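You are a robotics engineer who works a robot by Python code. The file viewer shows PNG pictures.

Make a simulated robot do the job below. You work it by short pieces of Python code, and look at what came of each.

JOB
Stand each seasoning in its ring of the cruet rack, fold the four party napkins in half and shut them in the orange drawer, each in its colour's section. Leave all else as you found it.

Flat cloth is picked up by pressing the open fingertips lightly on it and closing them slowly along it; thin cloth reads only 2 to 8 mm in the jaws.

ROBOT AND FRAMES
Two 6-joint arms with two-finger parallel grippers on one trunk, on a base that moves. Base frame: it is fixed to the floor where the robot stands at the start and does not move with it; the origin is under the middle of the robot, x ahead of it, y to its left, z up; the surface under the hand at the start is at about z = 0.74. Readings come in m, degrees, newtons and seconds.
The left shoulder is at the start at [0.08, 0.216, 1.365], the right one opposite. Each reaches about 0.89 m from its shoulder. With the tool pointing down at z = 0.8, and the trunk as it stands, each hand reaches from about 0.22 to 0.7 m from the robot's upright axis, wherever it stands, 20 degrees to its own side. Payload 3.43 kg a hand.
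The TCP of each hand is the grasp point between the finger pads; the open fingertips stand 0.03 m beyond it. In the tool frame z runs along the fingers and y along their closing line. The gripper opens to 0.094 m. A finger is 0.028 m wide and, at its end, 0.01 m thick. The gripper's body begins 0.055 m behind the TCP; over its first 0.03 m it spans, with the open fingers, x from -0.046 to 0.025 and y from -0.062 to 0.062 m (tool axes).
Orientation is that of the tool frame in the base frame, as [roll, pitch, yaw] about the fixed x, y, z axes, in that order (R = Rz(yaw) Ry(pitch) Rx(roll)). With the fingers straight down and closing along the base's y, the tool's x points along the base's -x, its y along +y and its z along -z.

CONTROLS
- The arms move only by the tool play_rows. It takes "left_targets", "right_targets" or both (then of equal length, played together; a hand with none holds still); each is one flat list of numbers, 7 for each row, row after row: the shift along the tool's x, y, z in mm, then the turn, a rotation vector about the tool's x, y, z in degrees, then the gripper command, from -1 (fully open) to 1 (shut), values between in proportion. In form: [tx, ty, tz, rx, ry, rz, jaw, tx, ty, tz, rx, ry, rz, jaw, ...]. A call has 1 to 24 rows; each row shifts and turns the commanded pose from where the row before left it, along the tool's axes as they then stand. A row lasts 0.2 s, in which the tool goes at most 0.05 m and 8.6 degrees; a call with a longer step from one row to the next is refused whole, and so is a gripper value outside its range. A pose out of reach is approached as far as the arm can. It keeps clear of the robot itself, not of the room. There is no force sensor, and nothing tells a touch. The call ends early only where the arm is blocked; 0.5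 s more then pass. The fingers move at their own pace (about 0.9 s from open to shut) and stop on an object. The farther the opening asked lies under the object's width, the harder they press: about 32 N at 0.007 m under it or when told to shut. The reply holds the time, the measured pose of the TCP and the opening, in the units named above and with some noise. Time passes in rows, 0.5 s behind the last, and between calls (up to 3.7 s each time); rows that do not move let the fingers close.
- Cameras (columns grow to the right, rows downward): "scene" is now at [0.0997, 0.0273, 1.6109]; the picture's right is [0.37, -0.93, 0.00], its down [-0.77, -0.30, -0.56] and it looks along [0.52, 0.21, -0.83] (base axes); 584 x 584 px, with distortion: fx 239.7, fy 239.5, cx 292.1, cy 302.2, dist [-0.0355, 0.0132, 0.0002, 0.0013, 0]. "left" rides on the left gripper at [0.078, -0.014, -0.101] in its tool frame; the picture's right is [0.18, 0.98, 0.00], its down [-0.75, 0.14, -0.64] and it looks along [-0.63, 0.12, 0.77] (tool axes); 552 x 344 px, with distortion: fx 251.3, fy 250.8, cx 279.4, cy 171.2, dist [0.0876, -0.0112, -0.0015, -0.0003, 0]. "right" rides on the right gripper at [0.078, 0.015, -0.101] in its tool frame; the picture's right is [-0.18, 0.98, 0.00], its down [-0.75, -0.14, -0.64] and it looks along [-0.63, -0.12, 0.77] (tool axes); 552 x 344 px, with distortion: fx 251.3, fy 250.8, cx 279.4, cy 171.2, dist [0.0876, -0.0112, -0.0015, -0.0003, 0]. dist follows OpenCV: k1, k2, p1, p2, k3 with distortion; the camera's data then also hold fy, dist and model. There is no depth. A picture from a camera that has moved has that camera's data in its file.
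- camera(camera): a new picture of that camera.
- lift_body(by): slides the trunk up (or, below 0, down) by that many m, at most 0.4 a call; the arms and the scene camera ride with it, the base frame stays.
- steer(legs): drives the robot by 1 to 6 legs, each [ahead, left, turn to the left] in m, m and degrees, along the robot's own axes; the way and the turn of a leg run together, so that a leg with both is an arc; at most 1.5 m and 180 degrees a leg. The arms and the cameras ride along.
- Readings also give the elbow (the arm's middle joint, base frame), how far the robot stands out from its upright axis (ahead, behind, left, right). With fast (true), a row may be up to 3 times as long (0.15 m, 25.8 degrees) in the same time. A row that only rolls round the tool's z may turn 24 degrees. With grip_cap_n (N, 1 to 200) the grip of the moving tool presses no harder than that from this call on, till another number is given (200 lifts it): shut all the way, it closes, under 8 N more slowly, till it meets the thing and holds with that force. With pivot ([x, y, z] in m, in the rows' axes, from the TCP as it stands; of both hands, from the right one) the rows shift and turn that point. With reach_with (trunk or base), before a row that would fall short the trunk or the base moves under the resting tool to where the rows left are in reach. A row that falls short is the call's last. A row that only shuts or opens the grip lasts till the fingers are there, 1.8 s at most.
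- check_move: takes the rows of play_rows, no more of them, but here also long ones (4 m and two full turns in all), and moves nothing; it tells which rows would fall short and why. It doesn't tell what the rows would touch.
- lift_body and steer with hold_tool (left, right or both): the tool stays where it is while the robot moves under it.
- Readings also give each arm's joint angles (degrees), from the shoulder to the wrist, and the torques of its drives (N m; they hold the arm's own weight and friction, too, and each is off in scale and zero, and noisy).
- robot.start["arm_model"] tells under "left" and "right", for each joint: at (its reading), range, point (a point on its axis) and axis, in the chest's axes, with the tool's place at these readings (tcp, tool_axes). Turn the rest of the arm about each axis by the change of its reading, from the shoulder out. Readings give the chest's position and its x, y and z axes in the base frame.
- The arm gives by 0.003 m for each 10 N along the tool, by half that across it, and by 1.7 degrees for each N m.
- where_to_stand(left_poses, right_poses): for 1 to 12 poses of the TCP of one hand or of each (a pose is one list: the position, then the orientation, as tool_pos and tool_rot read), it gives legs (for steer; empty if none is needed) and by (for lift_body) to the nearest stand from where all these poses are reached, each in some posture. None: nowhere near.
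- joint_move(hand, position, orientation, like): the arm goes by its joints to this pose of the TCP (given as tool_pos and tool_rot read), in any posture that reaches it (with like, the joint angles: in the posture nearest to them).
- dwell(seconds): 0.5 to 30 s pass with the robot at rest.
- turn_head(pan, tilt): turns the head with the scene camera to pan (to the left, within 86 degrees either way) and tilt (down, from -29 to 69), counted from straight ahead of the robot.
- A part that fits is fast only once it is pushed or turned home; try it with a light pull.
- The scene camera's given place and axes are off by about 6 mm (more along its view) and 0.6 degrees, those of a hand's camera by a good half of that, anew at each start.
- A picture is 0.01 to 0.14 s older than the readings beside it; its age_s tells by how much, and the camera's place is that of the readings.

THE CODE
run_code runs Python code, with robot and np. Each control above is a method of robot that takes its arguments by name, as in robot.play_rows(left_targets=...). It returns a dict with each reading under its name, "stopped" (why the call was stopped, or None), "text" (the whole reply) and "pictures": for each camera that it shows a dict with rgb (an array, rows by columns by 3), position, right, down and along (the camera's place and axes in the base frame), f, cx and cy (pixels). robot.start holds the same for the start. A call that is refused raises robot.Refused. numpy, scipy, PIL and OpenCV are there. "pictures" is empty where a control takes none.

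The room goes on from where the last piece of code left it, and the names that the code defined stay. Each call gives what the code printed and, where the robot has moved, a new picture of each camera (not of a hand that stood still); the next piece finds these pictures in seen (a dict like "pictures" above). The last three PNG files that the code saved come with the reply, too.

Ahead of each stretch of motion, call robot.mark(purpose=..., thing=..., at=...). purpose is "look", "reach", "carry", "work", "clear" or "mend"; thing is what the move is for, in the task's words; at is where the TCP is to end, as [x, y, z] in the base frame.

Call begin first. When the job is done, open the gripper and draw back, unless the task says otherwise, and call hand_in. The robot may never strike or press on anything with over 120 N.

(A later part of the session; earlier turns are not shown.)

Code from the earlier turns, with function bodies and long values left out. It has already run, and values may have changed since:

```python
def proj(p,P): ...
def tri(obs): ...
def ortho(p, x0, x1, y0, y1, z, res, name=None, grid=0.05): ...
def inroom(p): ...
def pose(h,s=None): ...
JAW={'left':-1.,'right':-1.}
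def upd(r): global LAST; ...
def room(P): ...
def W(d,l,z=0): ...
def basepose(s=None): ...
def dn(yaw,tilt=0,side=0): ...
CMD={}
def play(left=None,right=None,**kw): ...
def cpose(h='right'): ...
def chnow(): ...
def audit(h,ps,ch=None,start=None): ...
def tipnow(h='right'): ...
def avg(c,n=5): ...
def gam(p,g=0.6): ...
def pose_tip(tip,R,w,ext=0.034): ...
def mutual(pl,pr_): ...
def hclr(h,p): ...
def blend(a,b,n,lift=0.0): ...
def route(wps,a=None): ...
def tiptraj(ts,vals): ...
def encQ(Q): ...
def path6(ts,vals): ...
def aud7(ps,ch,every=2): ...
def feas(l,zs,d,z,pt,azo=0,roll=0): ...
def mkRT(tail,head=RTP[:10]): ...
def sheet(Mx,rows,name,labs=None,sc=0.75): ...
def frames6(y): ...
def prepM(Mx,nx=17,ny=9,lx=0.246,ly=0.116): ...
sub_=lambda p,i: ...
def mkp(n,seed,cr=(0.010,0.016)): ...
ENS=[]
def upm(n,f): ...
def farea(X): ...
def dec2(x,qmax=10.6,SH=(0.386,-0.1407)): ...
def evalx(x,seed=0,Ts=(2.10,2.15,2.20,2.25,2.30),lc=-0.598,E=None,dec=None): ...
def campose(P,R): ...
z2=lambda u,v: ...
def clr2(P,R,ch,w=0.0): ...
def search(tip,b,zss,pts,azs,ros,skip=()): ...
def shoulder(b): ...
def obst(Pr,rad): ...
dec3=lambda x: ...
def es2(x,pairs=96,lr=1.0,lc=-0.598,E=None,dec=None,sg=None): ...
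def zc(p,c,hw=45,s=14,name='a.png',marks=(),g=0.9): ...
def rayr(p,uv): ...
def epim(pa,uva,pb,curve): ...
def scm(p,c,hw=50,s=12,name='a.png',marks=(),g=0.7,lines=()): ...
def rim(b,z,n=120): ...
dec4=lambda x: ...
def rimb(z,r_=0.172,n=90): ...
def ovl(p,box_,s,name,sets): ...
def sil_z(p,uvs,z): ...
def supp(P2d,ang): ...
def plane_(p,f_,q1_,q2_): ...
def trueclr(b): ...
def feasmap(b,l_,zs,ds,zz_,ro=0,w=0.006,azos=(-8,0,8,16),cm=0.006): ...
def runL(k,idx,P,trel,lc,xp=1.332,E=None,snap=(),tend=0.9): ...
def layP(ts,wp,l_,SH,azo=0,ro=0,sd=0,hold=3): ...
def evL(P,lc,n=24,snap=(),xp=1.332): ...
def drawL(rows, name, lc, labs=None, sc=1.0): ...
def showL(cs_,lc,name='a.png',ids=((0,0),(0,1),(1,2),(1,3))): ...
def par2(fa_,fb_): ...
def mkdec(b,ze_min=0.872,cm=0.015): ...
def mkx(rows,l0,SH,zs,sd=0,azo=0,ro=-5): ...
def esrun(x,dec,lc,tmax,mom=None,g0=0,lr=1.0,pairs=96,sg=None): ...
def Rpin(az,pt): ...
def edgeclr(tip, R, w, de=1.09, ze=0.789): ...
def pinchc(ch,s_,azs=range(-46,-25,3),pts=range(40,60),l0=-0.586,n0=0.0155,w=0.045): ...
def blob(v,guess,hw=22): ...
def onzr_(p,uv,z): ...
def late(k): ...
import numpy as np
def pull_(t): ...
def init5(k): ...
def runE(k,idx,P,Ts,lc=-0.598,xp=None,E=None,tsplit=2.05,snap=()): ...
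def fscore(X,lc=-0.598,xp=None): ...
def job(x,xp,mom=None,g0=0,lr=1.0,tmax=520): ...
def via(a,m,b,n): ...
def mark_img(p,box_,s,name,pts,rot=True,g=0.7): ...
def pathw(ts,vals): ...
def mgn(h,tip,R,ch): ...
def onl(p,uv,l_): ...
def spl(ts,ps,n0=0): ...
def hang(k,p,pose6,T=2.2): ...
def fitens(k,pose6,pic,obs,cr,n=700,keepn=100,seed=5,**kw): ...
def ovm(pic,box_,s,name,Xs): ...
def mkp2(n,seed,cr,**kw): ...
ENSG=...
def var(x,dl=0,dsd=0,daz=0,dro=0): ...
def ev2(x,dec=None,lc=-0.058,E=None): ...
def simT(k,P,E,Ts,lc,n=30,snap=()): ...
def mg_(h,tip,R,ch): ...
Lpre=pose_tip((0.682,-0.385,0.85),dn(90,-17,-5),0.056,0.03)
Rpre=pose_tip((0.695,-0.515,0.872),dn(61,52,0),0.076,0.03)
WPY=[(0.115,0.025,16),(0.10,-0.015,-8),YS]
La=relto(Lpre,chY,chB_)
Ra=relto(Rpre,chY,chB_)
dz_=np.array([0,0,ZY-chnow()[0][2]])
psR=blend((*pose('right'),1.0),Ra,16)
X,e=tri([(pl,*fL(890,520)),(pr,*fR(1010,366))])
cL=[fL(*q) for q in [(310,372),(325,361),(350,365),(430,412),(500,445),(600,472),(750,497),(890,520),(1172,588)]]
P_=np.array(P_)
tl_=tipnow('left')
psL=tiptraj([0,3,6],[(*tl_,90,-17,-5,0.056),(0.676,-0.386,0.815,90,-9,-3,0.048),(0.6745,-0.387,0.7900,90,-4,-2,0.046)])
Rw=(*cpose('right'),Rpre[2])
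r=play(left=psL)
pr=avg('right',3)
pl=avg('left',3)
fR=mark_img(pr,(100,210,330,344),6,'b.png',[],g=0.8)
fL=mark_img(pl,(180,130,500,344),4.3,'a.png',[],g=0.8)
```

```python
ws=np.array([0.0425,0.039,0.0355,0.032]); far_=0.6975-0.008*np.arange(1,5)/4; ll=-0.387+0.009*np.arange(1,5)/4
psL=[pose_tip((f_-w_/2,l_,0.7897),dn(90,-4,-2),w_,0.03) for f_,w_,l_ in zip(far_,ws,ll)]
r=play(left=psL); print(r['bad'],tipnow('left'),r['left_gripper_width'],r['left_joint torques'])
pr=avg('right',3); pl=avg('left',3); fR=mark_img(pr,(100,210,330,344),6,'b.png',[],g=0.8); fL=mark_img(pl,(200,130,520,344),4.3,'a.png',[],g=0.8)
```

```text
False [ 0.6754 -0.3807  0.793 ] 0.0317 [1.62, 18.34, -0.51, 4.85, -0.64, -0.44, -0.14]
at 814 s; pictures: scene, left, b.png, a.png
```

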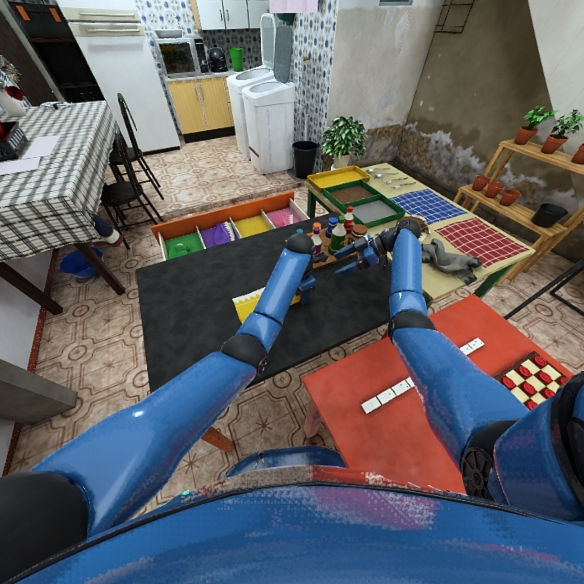

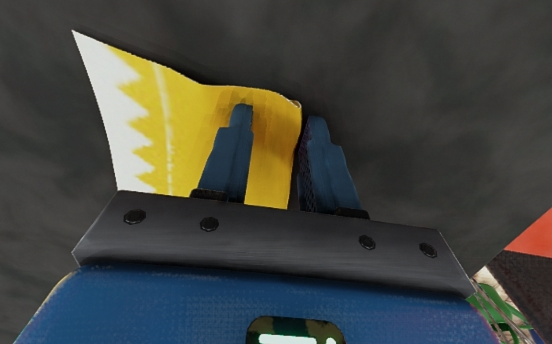

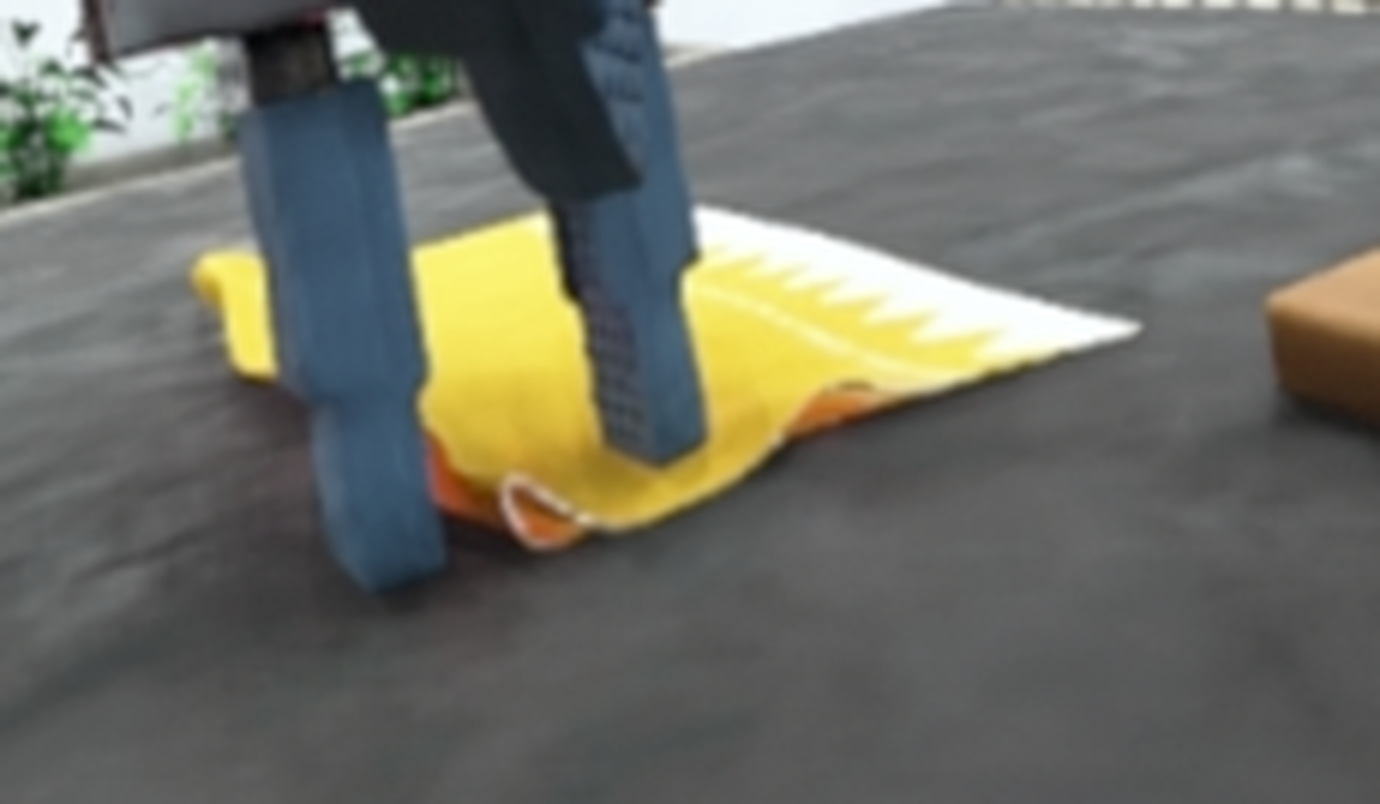

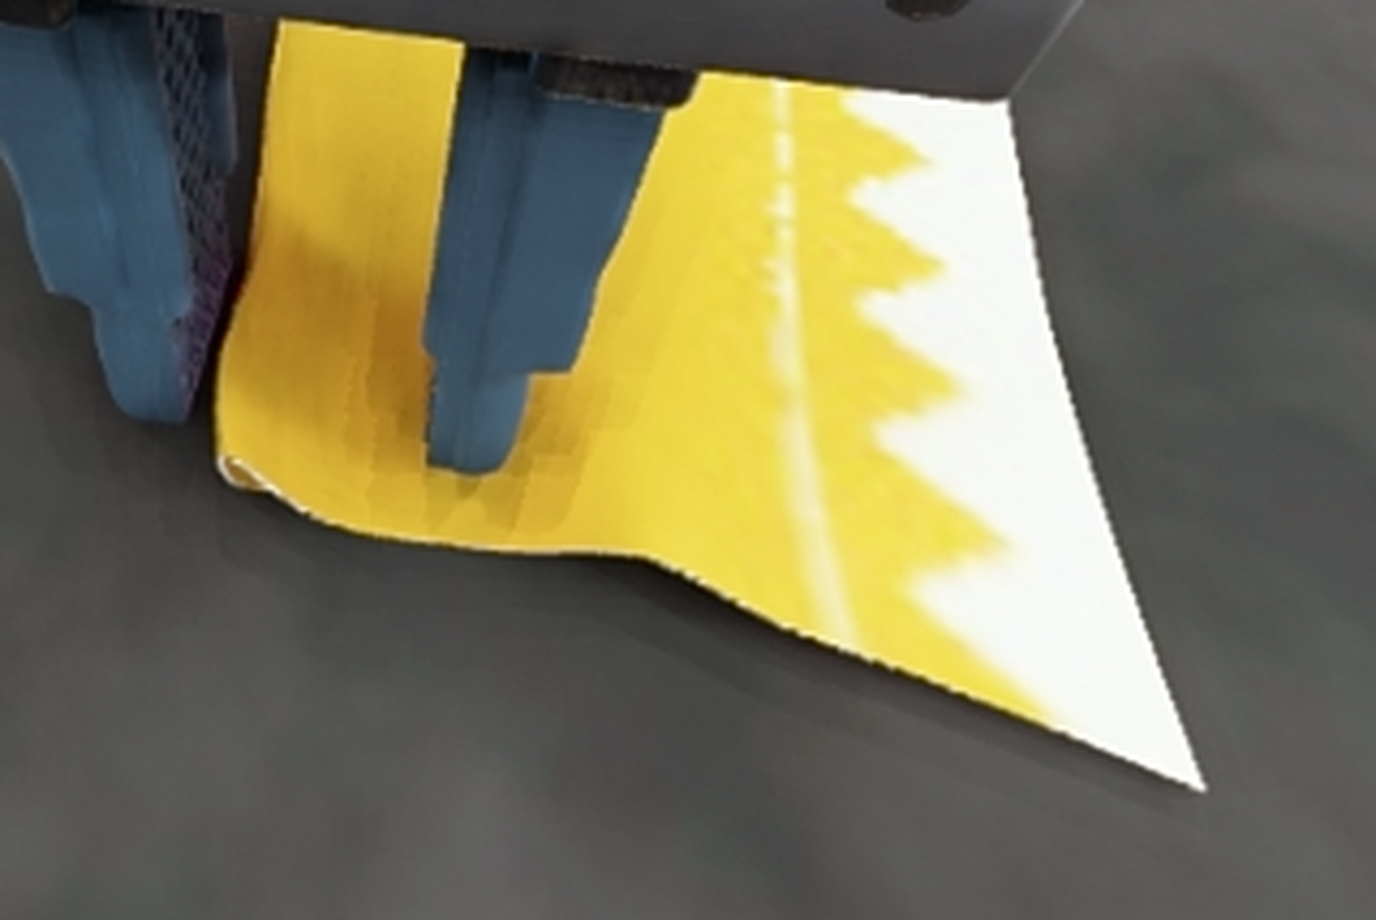

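```python
ws=np.linspace(0.032,0.004,8)[1:]
psL=[pose_tip((0.6895-w_/2,-0.380,0.7895),dn(90,-4,-2),w_,0.03) for w_ in ws]; psL+=[(psL[-1][0],psL[-1][1],1.0)]
r=play(left=psL); print(r['bad'],tipnow('left'),r['left_gripper_width'],r['left_joint torques'])
pr=avg('right',3); pl=avg('left',3); fR=mark_img(pr,(100,210,330,344),6,'b.png',[],g=0.8); fL=mark_img(pl,(200,130,520,344),4.3,'a.png',[],g=0.8)
```

```text
False [ 0.6864 -0.3816  0.7923] 0.0026 [2.43, 20.19, -0.62, 4.88, -0.8, 0.94, -0.1]
at 816 s; pictures: scene, left, b.png, a.png
```

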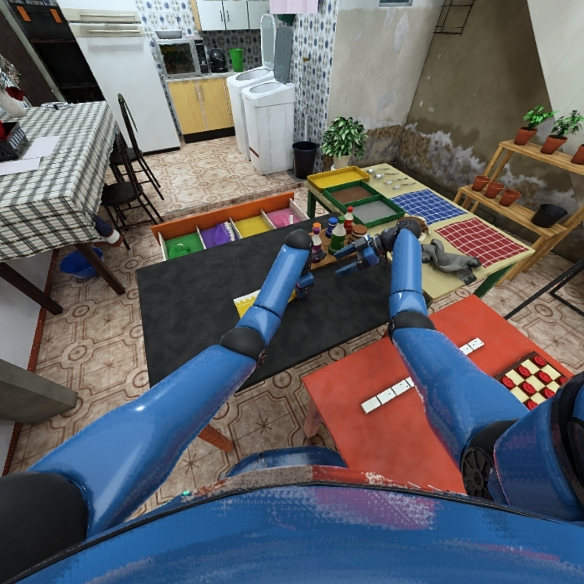

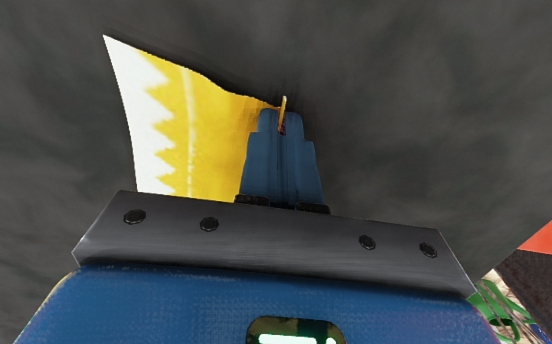

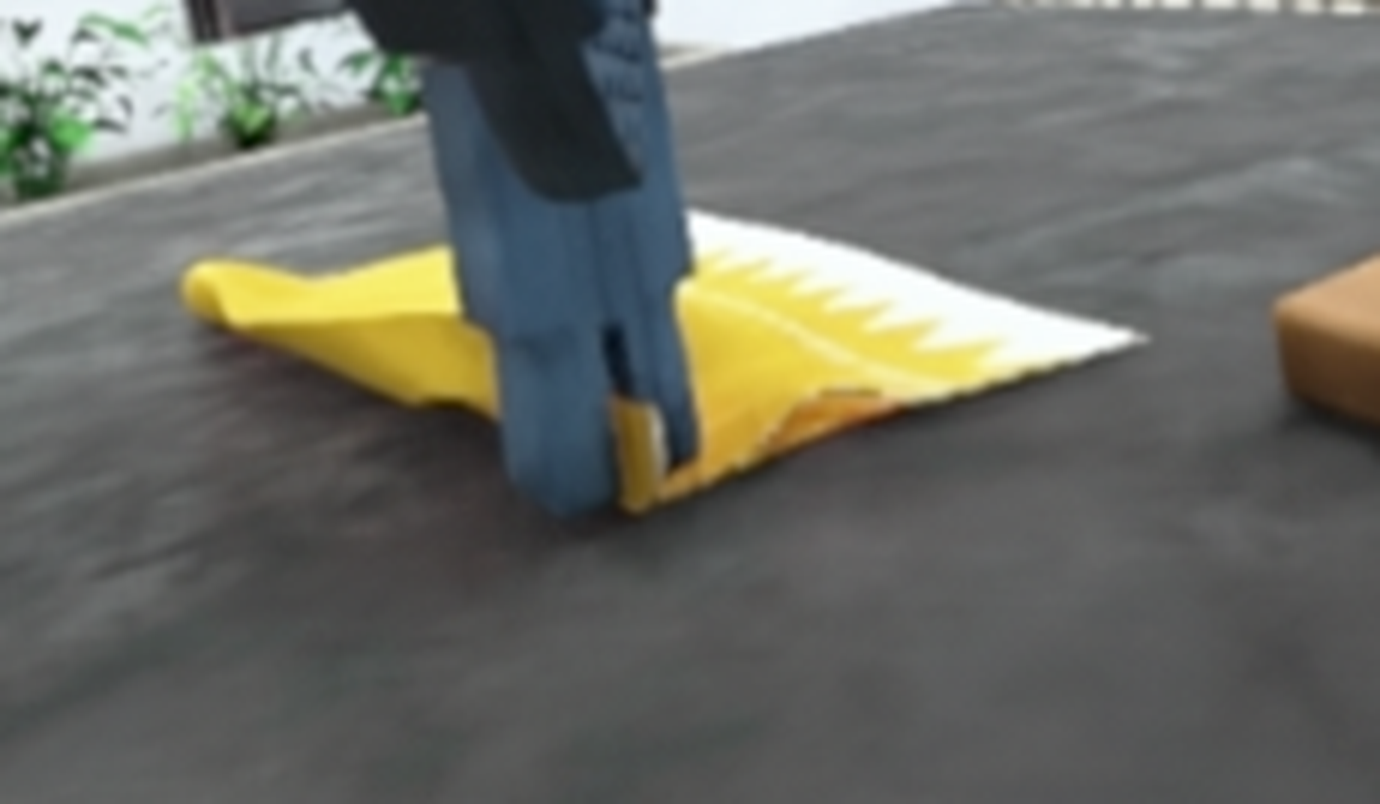

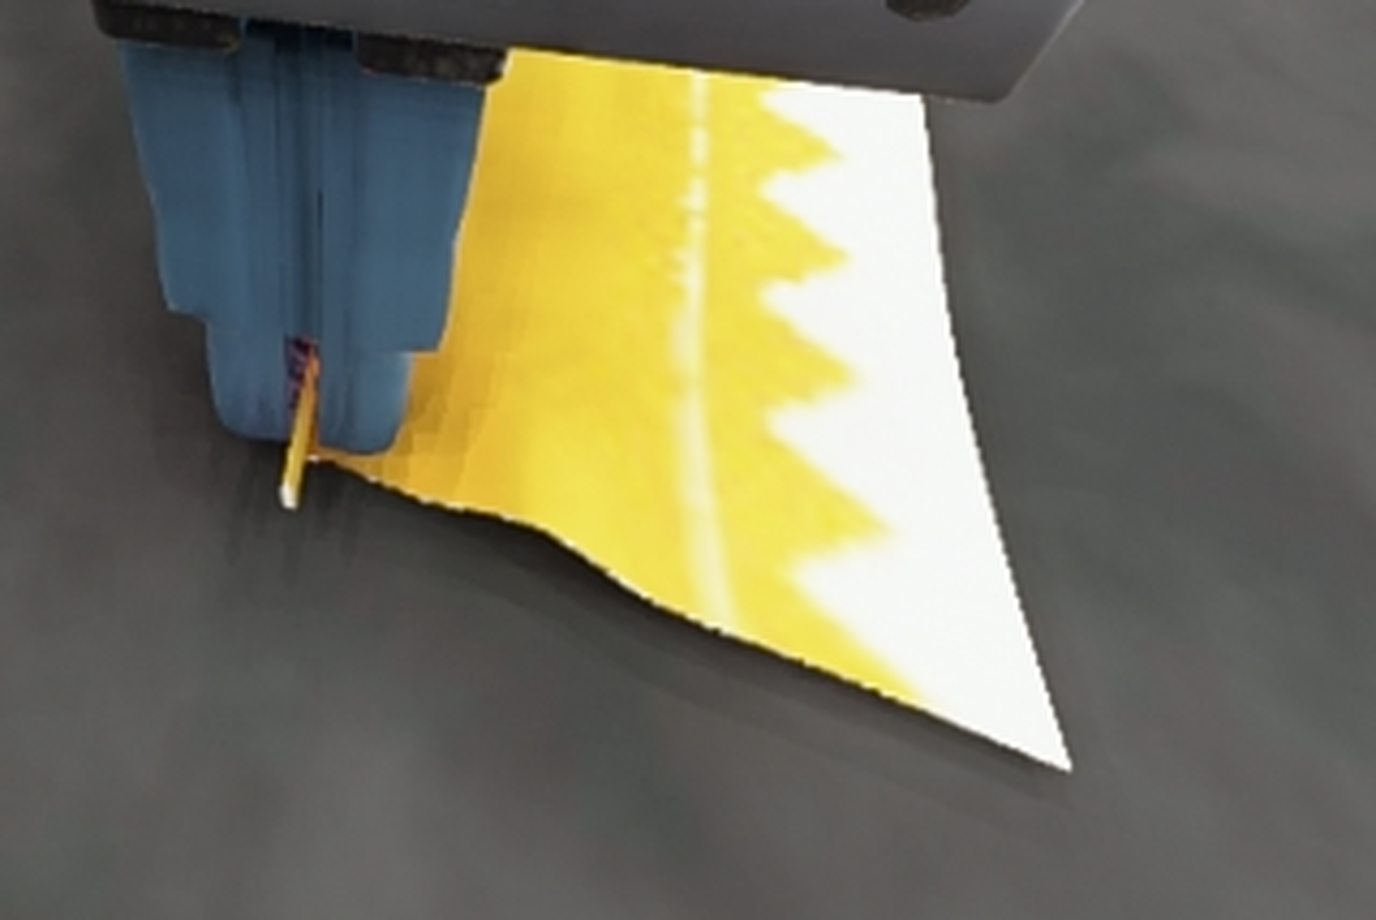

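```python
psL=tiptraj([0,2,6,10,14],[(0.6875,-0.380,0.7895,90,-4,-2,0),(0.689,-0.380,0.80,90,-5,-2,0),(0.705,-0.378,0.84,86,-14,-4,0),(0.728,-0.376,0.872,80,-24,-6,0),(0.745,-0.375,0.888,75,-30,-8,0)])
audit('left',psL); print(min(mutual(a,Rw) for a in psL),min(hclr('left',p) for p in psL[4:]))
robot.mark(purpose='carry',thing='yellow napkin',at=[float(v) for v in psL[-1][0]])
r=play(left=psL); print(r['bad'],tipnow('left'),r['left_gripper_width'])
pr=avg('right',3); pl=avg('left',3); sc_=avg('scene',3); fR=mark_img(pr,(110,120,370,330),4.6,'b.png',[],g=0.8); fL=mark_img(pl,(130,130,450,344),4.3,'a.png',[],g=0.8)
fC=mark_img(sc_,(225,235,365,325),10,'c.png',[],rot=False,g=0.8)
```

```text
left 14 rows; step 0.012 m 3.3 deg; margin (7.3, 'q4', 0) end q [-16.  48.   0.  70.  25. -98. 118.]
0.041816727246567445 (0.037, 'table')
False [ 0.7476 -0.3761  0.8873] 0.0024
at 820 s; pictures: scene, left, b.png, a.png, c.png
```

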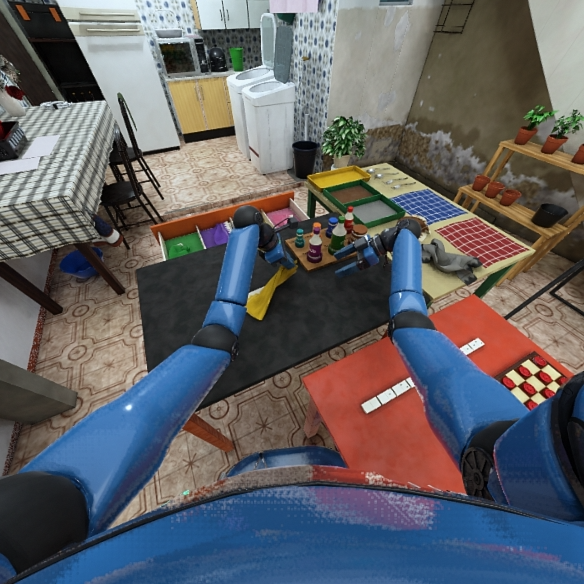

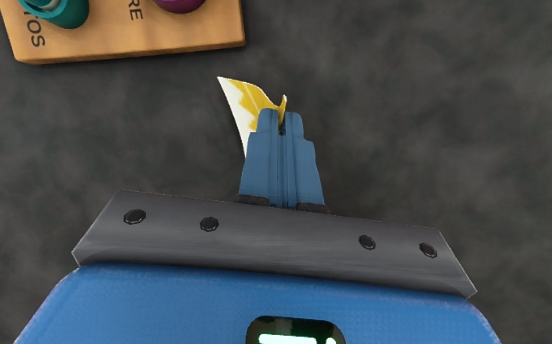

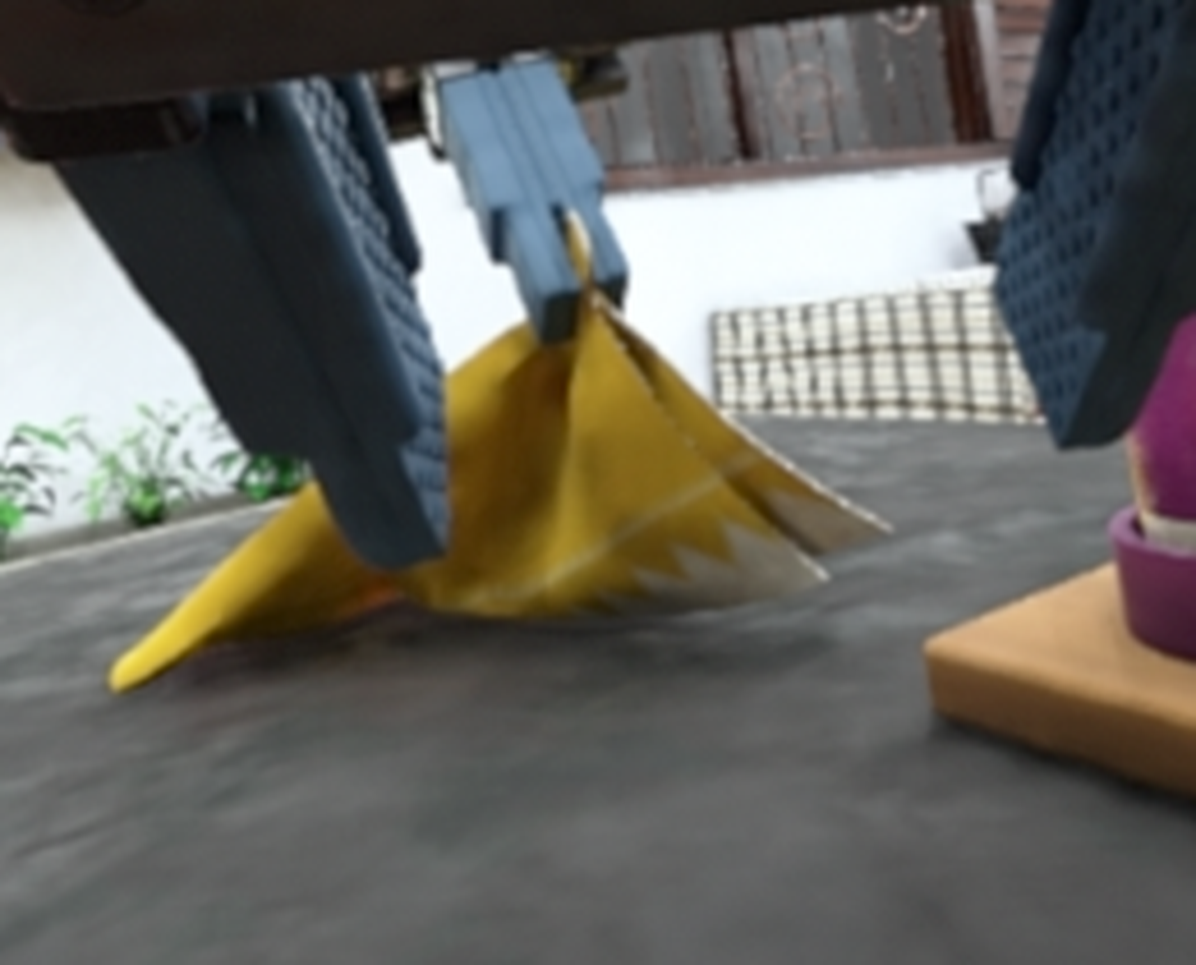

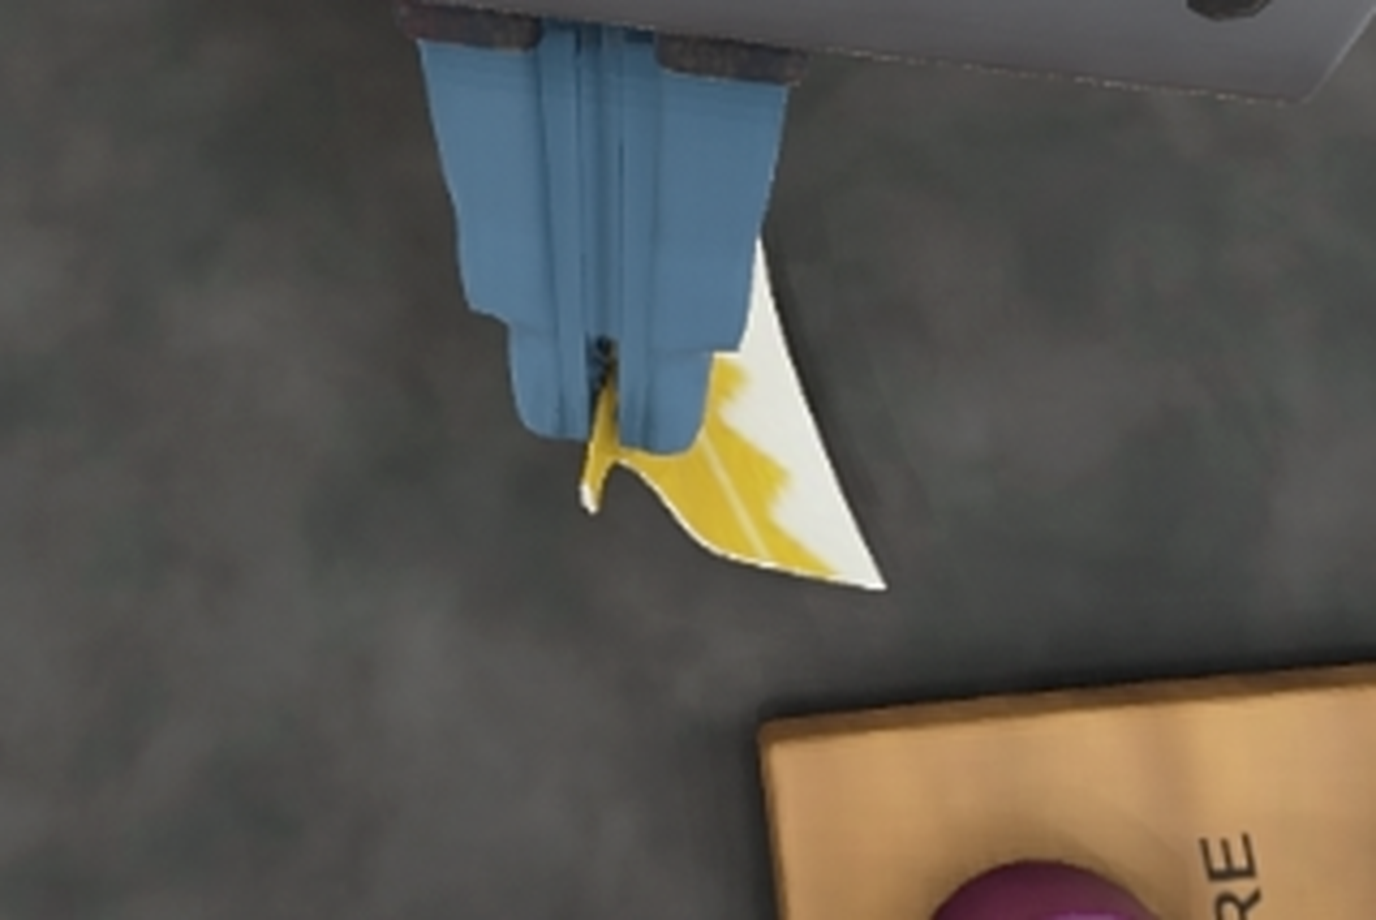

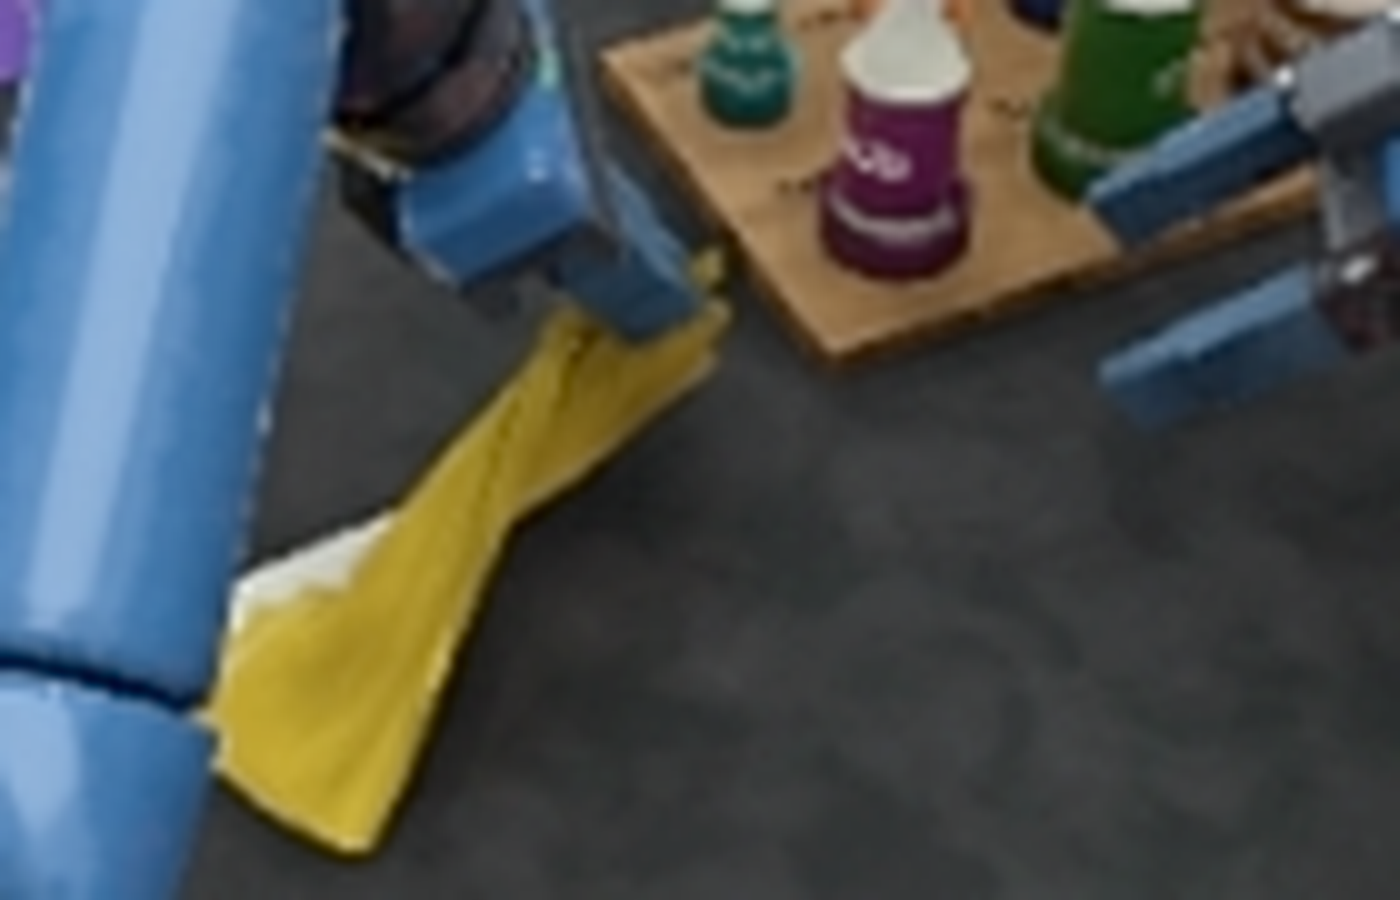

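```python
import inspect, time
pl=avg('left',5); pr=avg('right',5); sc_=avg('scene',5)
fL=mark_img(pl,(0,0,552,344),2,'L.png',[],True)
fR=mark_img(pr,(0,0,552,344),2,'R.png',[],True)
print(tipnow('left'),tipnow('right'),basepose())
v=np.array(proj(sc_,W(0.76,-0.39,0.85))).ravel(); print(v)
bx=(int(v[0]-80),int(v[1]-80),int(v[0]+80),int(v[1]+80))
fC=mark_img(sc_,bx,6,'C.png',[],False)
```

```text
[ 0.7476 -0.3761  0.8873] [ 0.6926 -0.5181  0.8736] [  0.1255  -0.075  -20.7   ]
[292.98050847 268.61846275]
at 820 s; pictures: L.png, R.png, C.png
```

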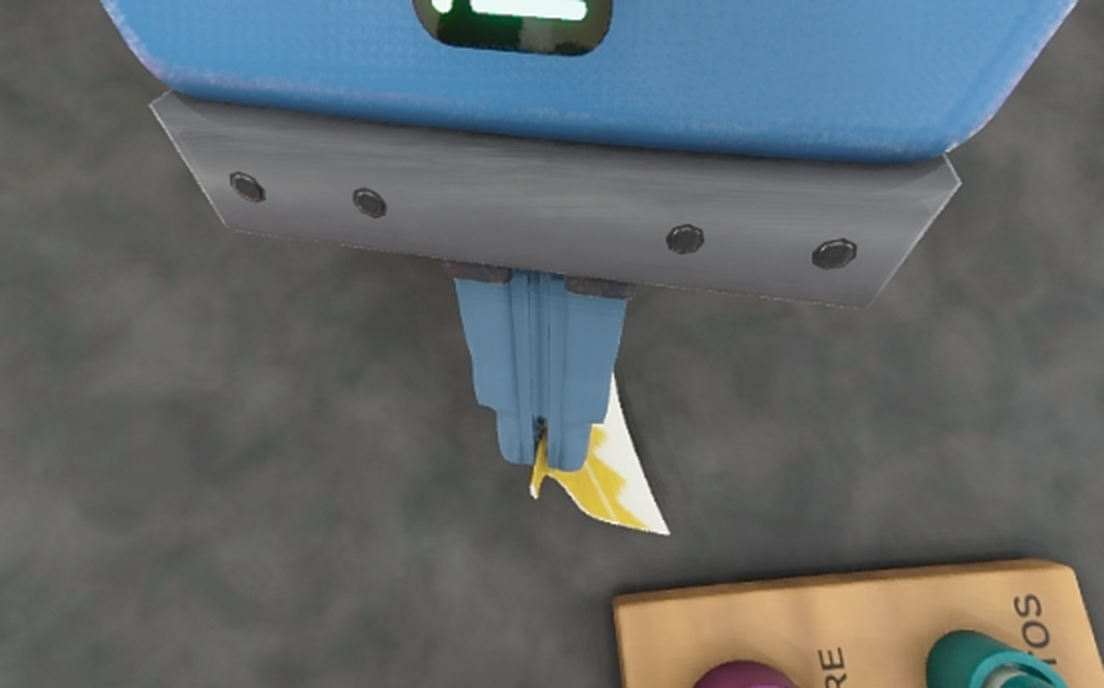

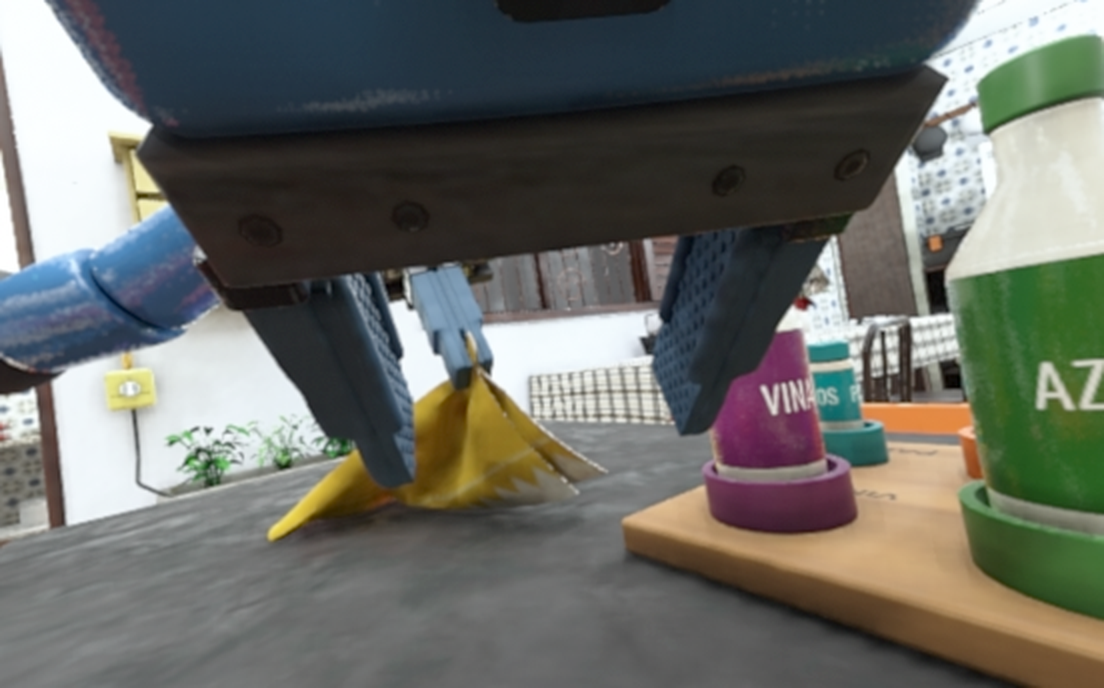

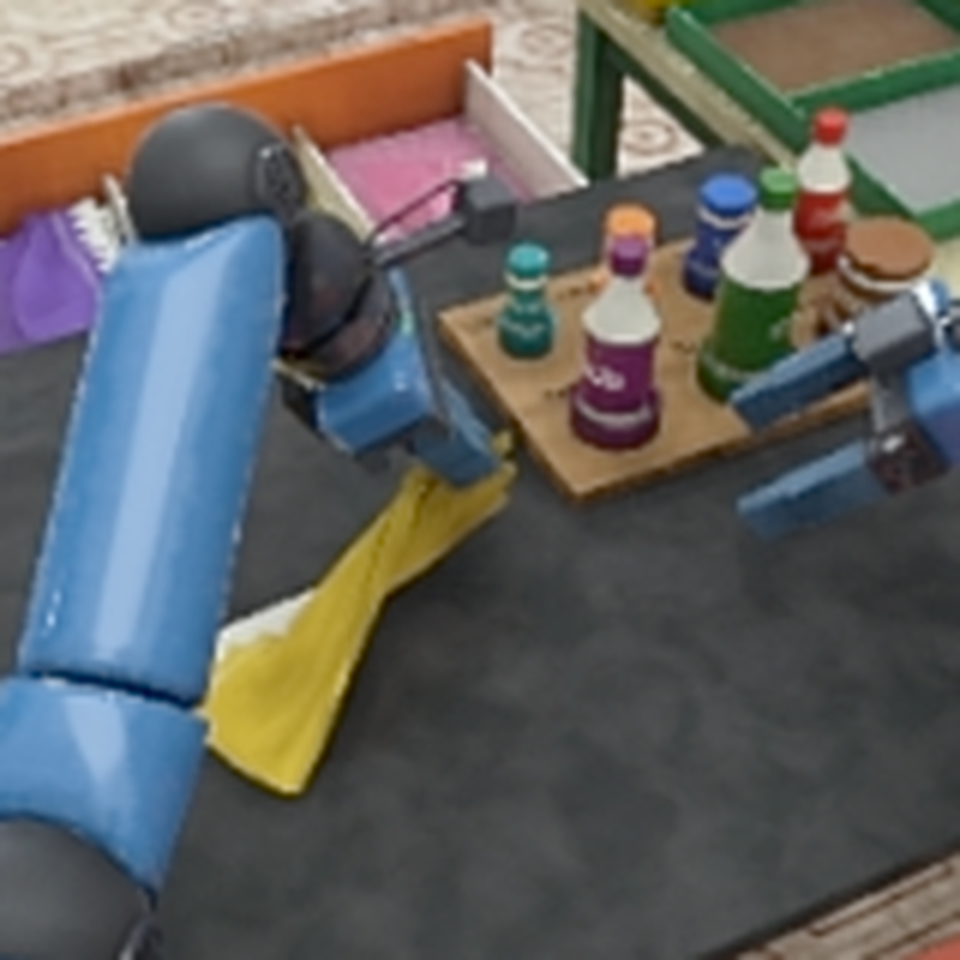

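```python
fL=mark_img(pl,(230,170,370,290),7,'L.png',[],True)
fR=mark_img(pr,(170,130,340,280),6,'R.png',[],True)
bx=(265,240,315,290)
fC=mark_img(sc_,bx,18,'C.png',[],False)
```

```text
at 820 s; pictures: L.png, R.png, C.png
```

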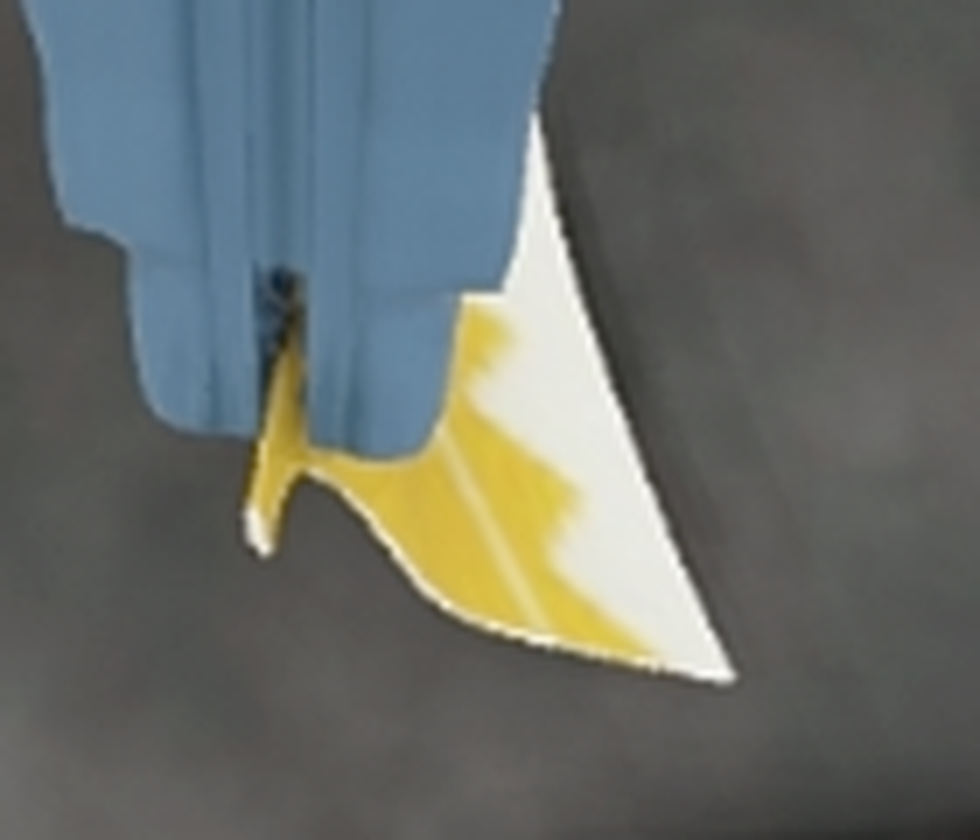

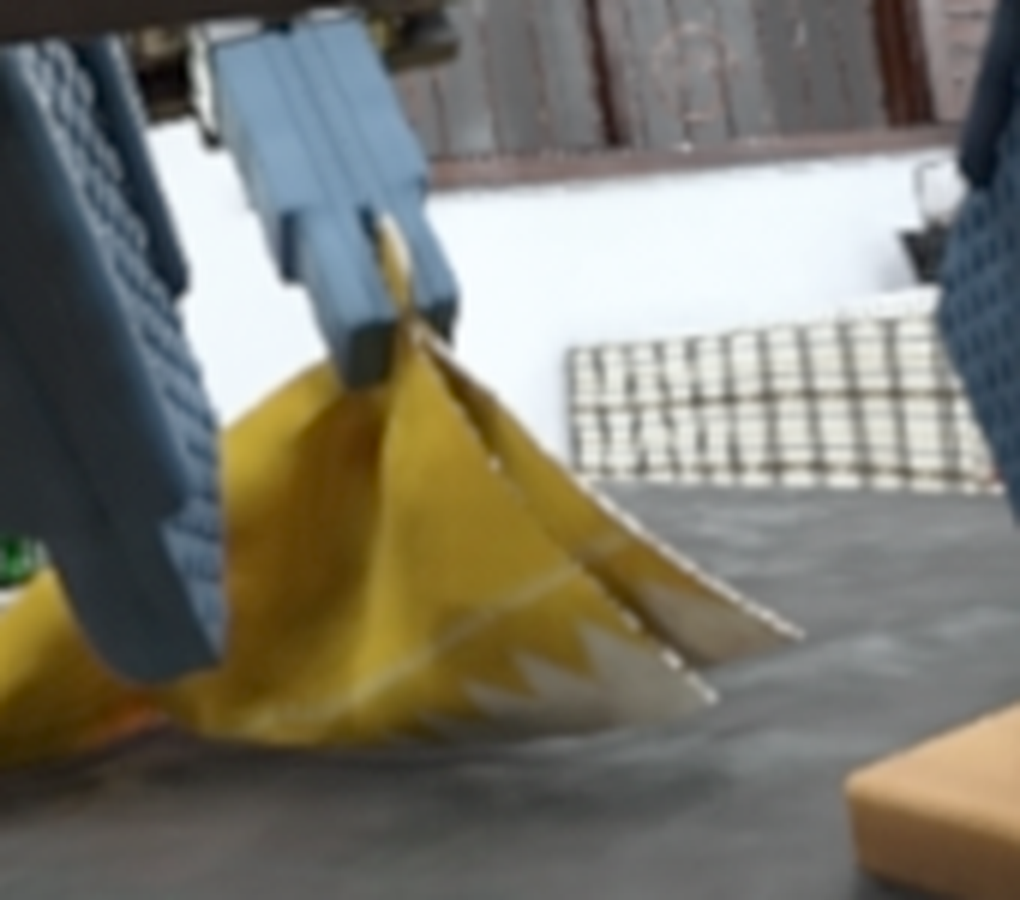

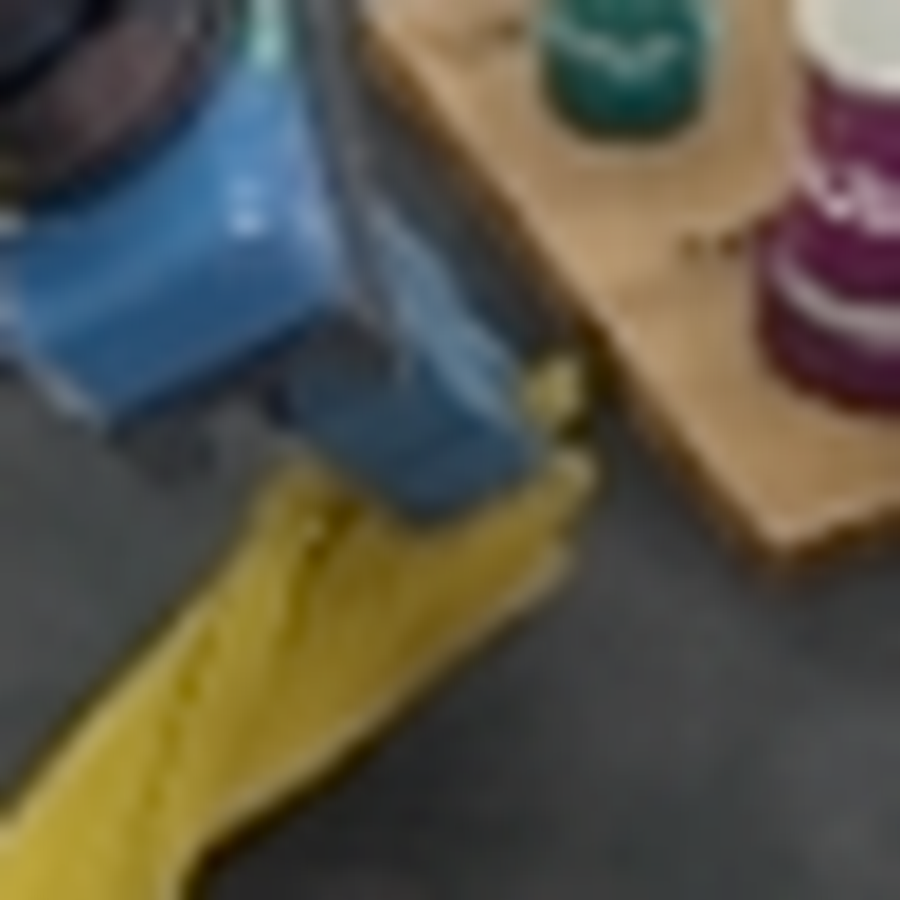

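```python
def t2(a,b):
    X,e=tri([(pl,*fL(*a)),(pr,*fR(*b))]); return np.round(room(X),4),e
print('loop top',t2((258,545),(385,220)))
print('far corner',t2((735,680),(803,635)))
# far layer's edge
curveR=[fR(*q) for q in [(415,320),(470,378),(530,440),(590,490),(660,545),(730,590),(803,635)]]
for q in [(320,472),(370,525),(420,590),(480,625),(548,640),(650,665)]:
    print(q,np.round(epim(pl,fL(*q),pr,curveR),4))
# near corner: scene + right
X,e=tri([(sc_,*fC(585,465)),(pr,*fR(716,700))]); print('near corner',np.round(room(X),4),e)
X,e=tri([(sc_,*fC(572,355)),(pr,*fR(803,635))]); print('far corner',np.round(room(X),4),e)
X,e=tri([(sc_,*fC(565,560)),(pr,*fR(716,700))]); print('near corner alt',np.round(room(X),4),e)
print(room(pr['position']),room(pl['position']))
```

```text
loop top (array([ 0.7375, -0.3929,  0.9108]), [array([2. , 0.9]), array([-0.9,  0.2])])
far corner (array([ 0.7943, -0.4261,  0.8218]), [array([0., 0.]), array([-0.,  0.])])
(320, 472) [ 0.      0.7446 -0.3913  0.8861]
(370, 525) [ 0.0001  0.749  -0.3973  0.8767]
(420, 590) [ 0.0001  0.754  -0.4051  0.8656]
(480, 625) [ 0.0001  0.7605 -0.4106  0.8562]
(548, 640) [ 0.      0.7688 -0.4147  0.8464]
(650, 665) [ 0.      0.7821 -0.4211  0.8329]
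near corner [ 0.7846 -0.4194  0.8196] [array([0.2, 2.6]), array([-4.5,  7.3])]
far corner [ 0.8042 -0.4255  0.8288] [array([0., 3.]), array([-4.9,  8.2])]
near corner alt [ 0.7817 -0.4129  0.8113] [array([0., 0.]), array([-0.,  0.])]
[ 0.6039 -0.6454  0.891 ] [ 0.7366 -0.3757  1.0405]
at 820 s; pictures: none, as the robot has not moved
```

```python
for nm,E in (('ENS',ENS),('ENSG',ENSG)):
    e=E[0] if isinstance(E[0],dict) else E[0][0]
    print(nm,len(E),{k:(round(float(np.mean(v)),4),round(float(np.std(v)),4)) for k,v in e.items()})
```

```text
ENS 2 {'c': (0.0126, 0.0015), 'mu': (0.6369, 0.1804), 'om': (20.0289, 2.4801), 'k1': (2.0231, 0.3542), 'k2': (0.8167, 0.5226), 'muf': (0.6411, 0.2032), 'bd': (0.0038, 0.0011), 'ga': (-15.1874, 6.3004), 'gx': (0.033, 0.0047), 'gy': (0.0531, 0.0031), 'ext': (0.0122, 0.0041), 'hw': (0.0169, 0.0018)}
ENSG 2 {'c': (0.0218, 0.0027), 'mu': (0.6091, 0.1985), 'om': (20.4059, 2.7426), 'k1': (1.9912, 0.3739), 'k2': (0.8649, 0.5385), 'muf': (0.6897, 0.2185), 'bd': (0.0028, 0.0009), 'ga': (-19.5576, 2.3835), 'gx': (0.0305, 0.0047), 'gy': (0.0549, 0.004), 'ext': (0.0126, 0.0033), 'hw': (0.0168, 0.0019)}
at 820 s; pictures: none, as the robot has not moved
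```

```python
curveR=[fR(*q) for q in [(335,365),(280,390),(225,430),(130,510),(50,572),(0,620)]]+[(551-(310/2-0.5),343-(490/2-0.5)),(551-(270/2-0.5),343-(535/2-0.5))]
for q in [(310,480),(280,560),(200,670),(160,790),(130,880)]:
    print('fold',q,np.round(epim(sc_,fC(*q),pr,curveR),4))
# bottom (open) edge of near layer
curveB=[fR(*q) for q in [(716,700),(560,730),(400,742),(250,742),(170,720)]]
for q in [(565,560),(480,620),(400,690),(300,780),(220,840)]:
    print('open',q,np.round(epim(sc_,fC(*q),pr,curveB),4))
# near layer's short edge on the assumption that it lies 6-10 mm nearer than the far layer
for q,l_ in [((430,345),-0.394),((465,420),-0.402),((500,470),-0.407),((570,560),-0.413),((640,630),-0.417),((716,700),-0.42)]:
    print('near',q,np.round(onl(pr,fR(*q),l_),4))
ortho(inroom(sc_),0.5,0.9,-0.55,-0.1,0.79,0.0005,'O.png',0.05)
```

```text
fold (310, 480) [ 0.0068  0.7482 -0.343   0.8867]
fold (280, 560) [ 0.      0.7409 -0.3335  0.8817]
fold (200, 670) [ 0.0002  0.7303 -0.3125  0.8725]
fold (160, 790) [ 0.      0.7169 -0.2981  0.8609]
fold (130, 880) [ 0.0001  0.7066 -0.2873  0.8524]
open (565, 560) [ 0.      0.7817 -0.4129  0.8113]
open (480, 620) [ 0.0001  0.7783 -0.3919  0.8065]
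open (400, 690) [ 0.0001  0.7712 -0.3706  0.8023]
open (300, 780) [ 0.0001  0.76   -0.3431  0.7997]
open (220, 840) [ 0.0001  0.7543 -0.3232  0.7975]
near (430, 345) [ 0.7413 -0.394   0.8863]
near (465, 420) [ 0.742  -0.402   0.8718]
near (500, 470) [ 0.7449 -0.407   0.8621]
near (570, 560) [ 0.7533 -0.413   0.8442]
near (640, 630) [ 0.7636 -0.417   0.8294]
near (716, 700) [ 0.7762 -0.42    0.8137]
at 820 s; pictures: O.png
```

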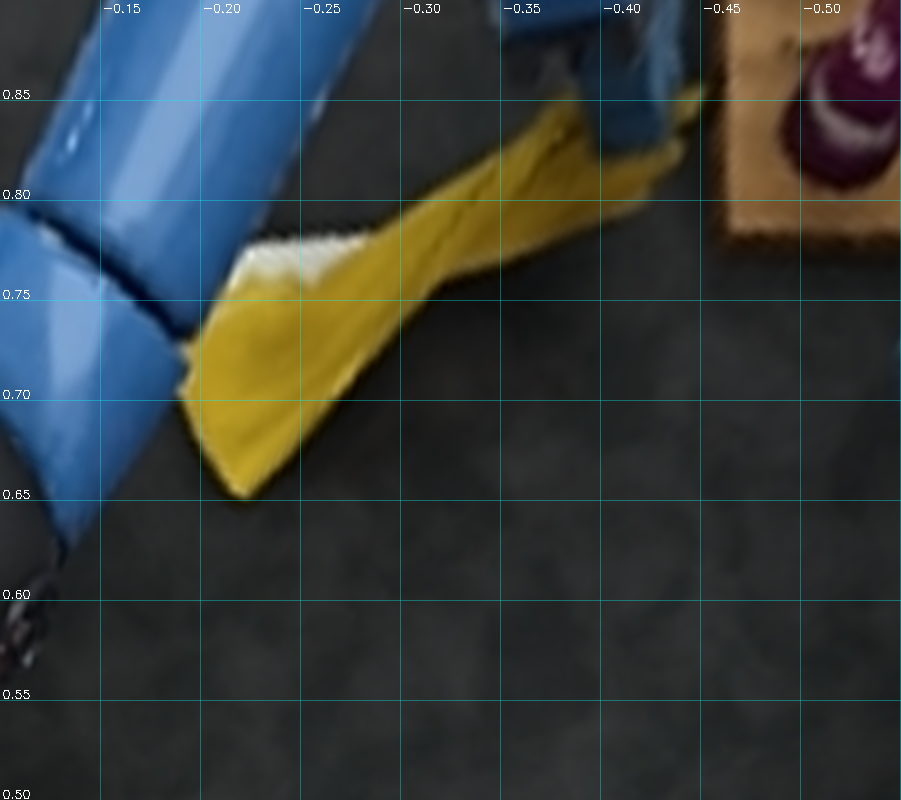

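```python
ch=chnow(); plft=(*pose('left'),1.0)
for yaw in (64,68,72):
  for tilt in (56,60,64):
    tip=(0.751,-0.376,0.8425); R=dn(yaw,tilt,0); p=pose_tip(tip,R,0.072,0.03)
    print(yaw,tilt,mgn('right',tip,R,ch),hclr('right',p),'mut %.3f'%mutual(plft,p))
```

```text
64 56   8.2 q4 (0.034, 'table') mut 0.030
64 60   6.0 q4 (0.024, 'table') mut 0.031
64 64   3.4 q4 (0.013, 'table') mut 0.031
68 56   2.0 q4 (0.029, 'purple') mut 0.031
68 60  -0.8 q4 (0.024, 'table') mut 0.032
68 64  -4.1 q4 (0.013, 'table') mut 0.032
72 56  -5.3 q4 (0.022, 'purple') mut 0.030
72 60  -9.2 q4 (0.022, 'purple') mut 0.032
72 64 -14.1 q4 (0.013, 'table') mut 0.033
at 820 s; pictures: none, as the robot has not moved
```

```python
t0=tipnow('right')
ps=tiptraj([0,4,7,10],[(*t0,61,52,0,0.076),(0.724,-0.447,0.866,63,55,0,0.082),(0.744,-0.400,0.855,64.5,57,0,0.082),(0.753,-0.377,0.8425,65,58,0,0.078)])
audit('right',ps)
print([hclr('right',p) for p in ps]); print([round(mutual(plft,p),3) for p in ps])
pe=pose_tip((0.753,-0.377,0.8425),dn(65,58,0),0.005,0.03); print('closed mutual',mutual(plft,pe))
ok=min(hclr('right',p)[0] for p in ps)>0.018 and mutual(plft,pe)>0.005
if ok:
    robot.mark(purpose='reach',thing='yellow napkin',at=[float(v) for v in ps[-1][0]])
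    r=play(right=ps); print(r['bad'],tipnow('right'))
    pl=avg('left',3); pr=avg('right',3)
    fL=mark_img(pl,(170,130,410,320),4,'L.png',[],True)
    fR=mark_img(pr,(120,90,440,344),3,'R.png',[],True)
```

```text
right 10 rows; step 0.020 m 1.0 deg; margin (4.6, 'q4', 9) end q [  4.  45.   0.  53.  58. -94. -83.]
[(0.049, 'purple'), (0.041, 'purple'), (0.033, 'purple'), (0.031, 'purple'), (0.032, 'purple'), (0.03, 'purple'), (0.029, 'purple'), (0.029, 'purple'), (0.031, 'purple'), (0.029, 'table')]
[np.float64(0.109), np.float64(0.091), np.float64(0.074), np.float64(0.058), np.float64(0.045), np.float64(0.037), np.float64(0.034), np.float64(0.032), np.float64(0.031), np.float64(0.032)]
closed mutual 0.02064934959856714
False [ 0.7514 -0.3769  0.8421]
at 822 s; pictures: scene, right, L.png, R.png
```

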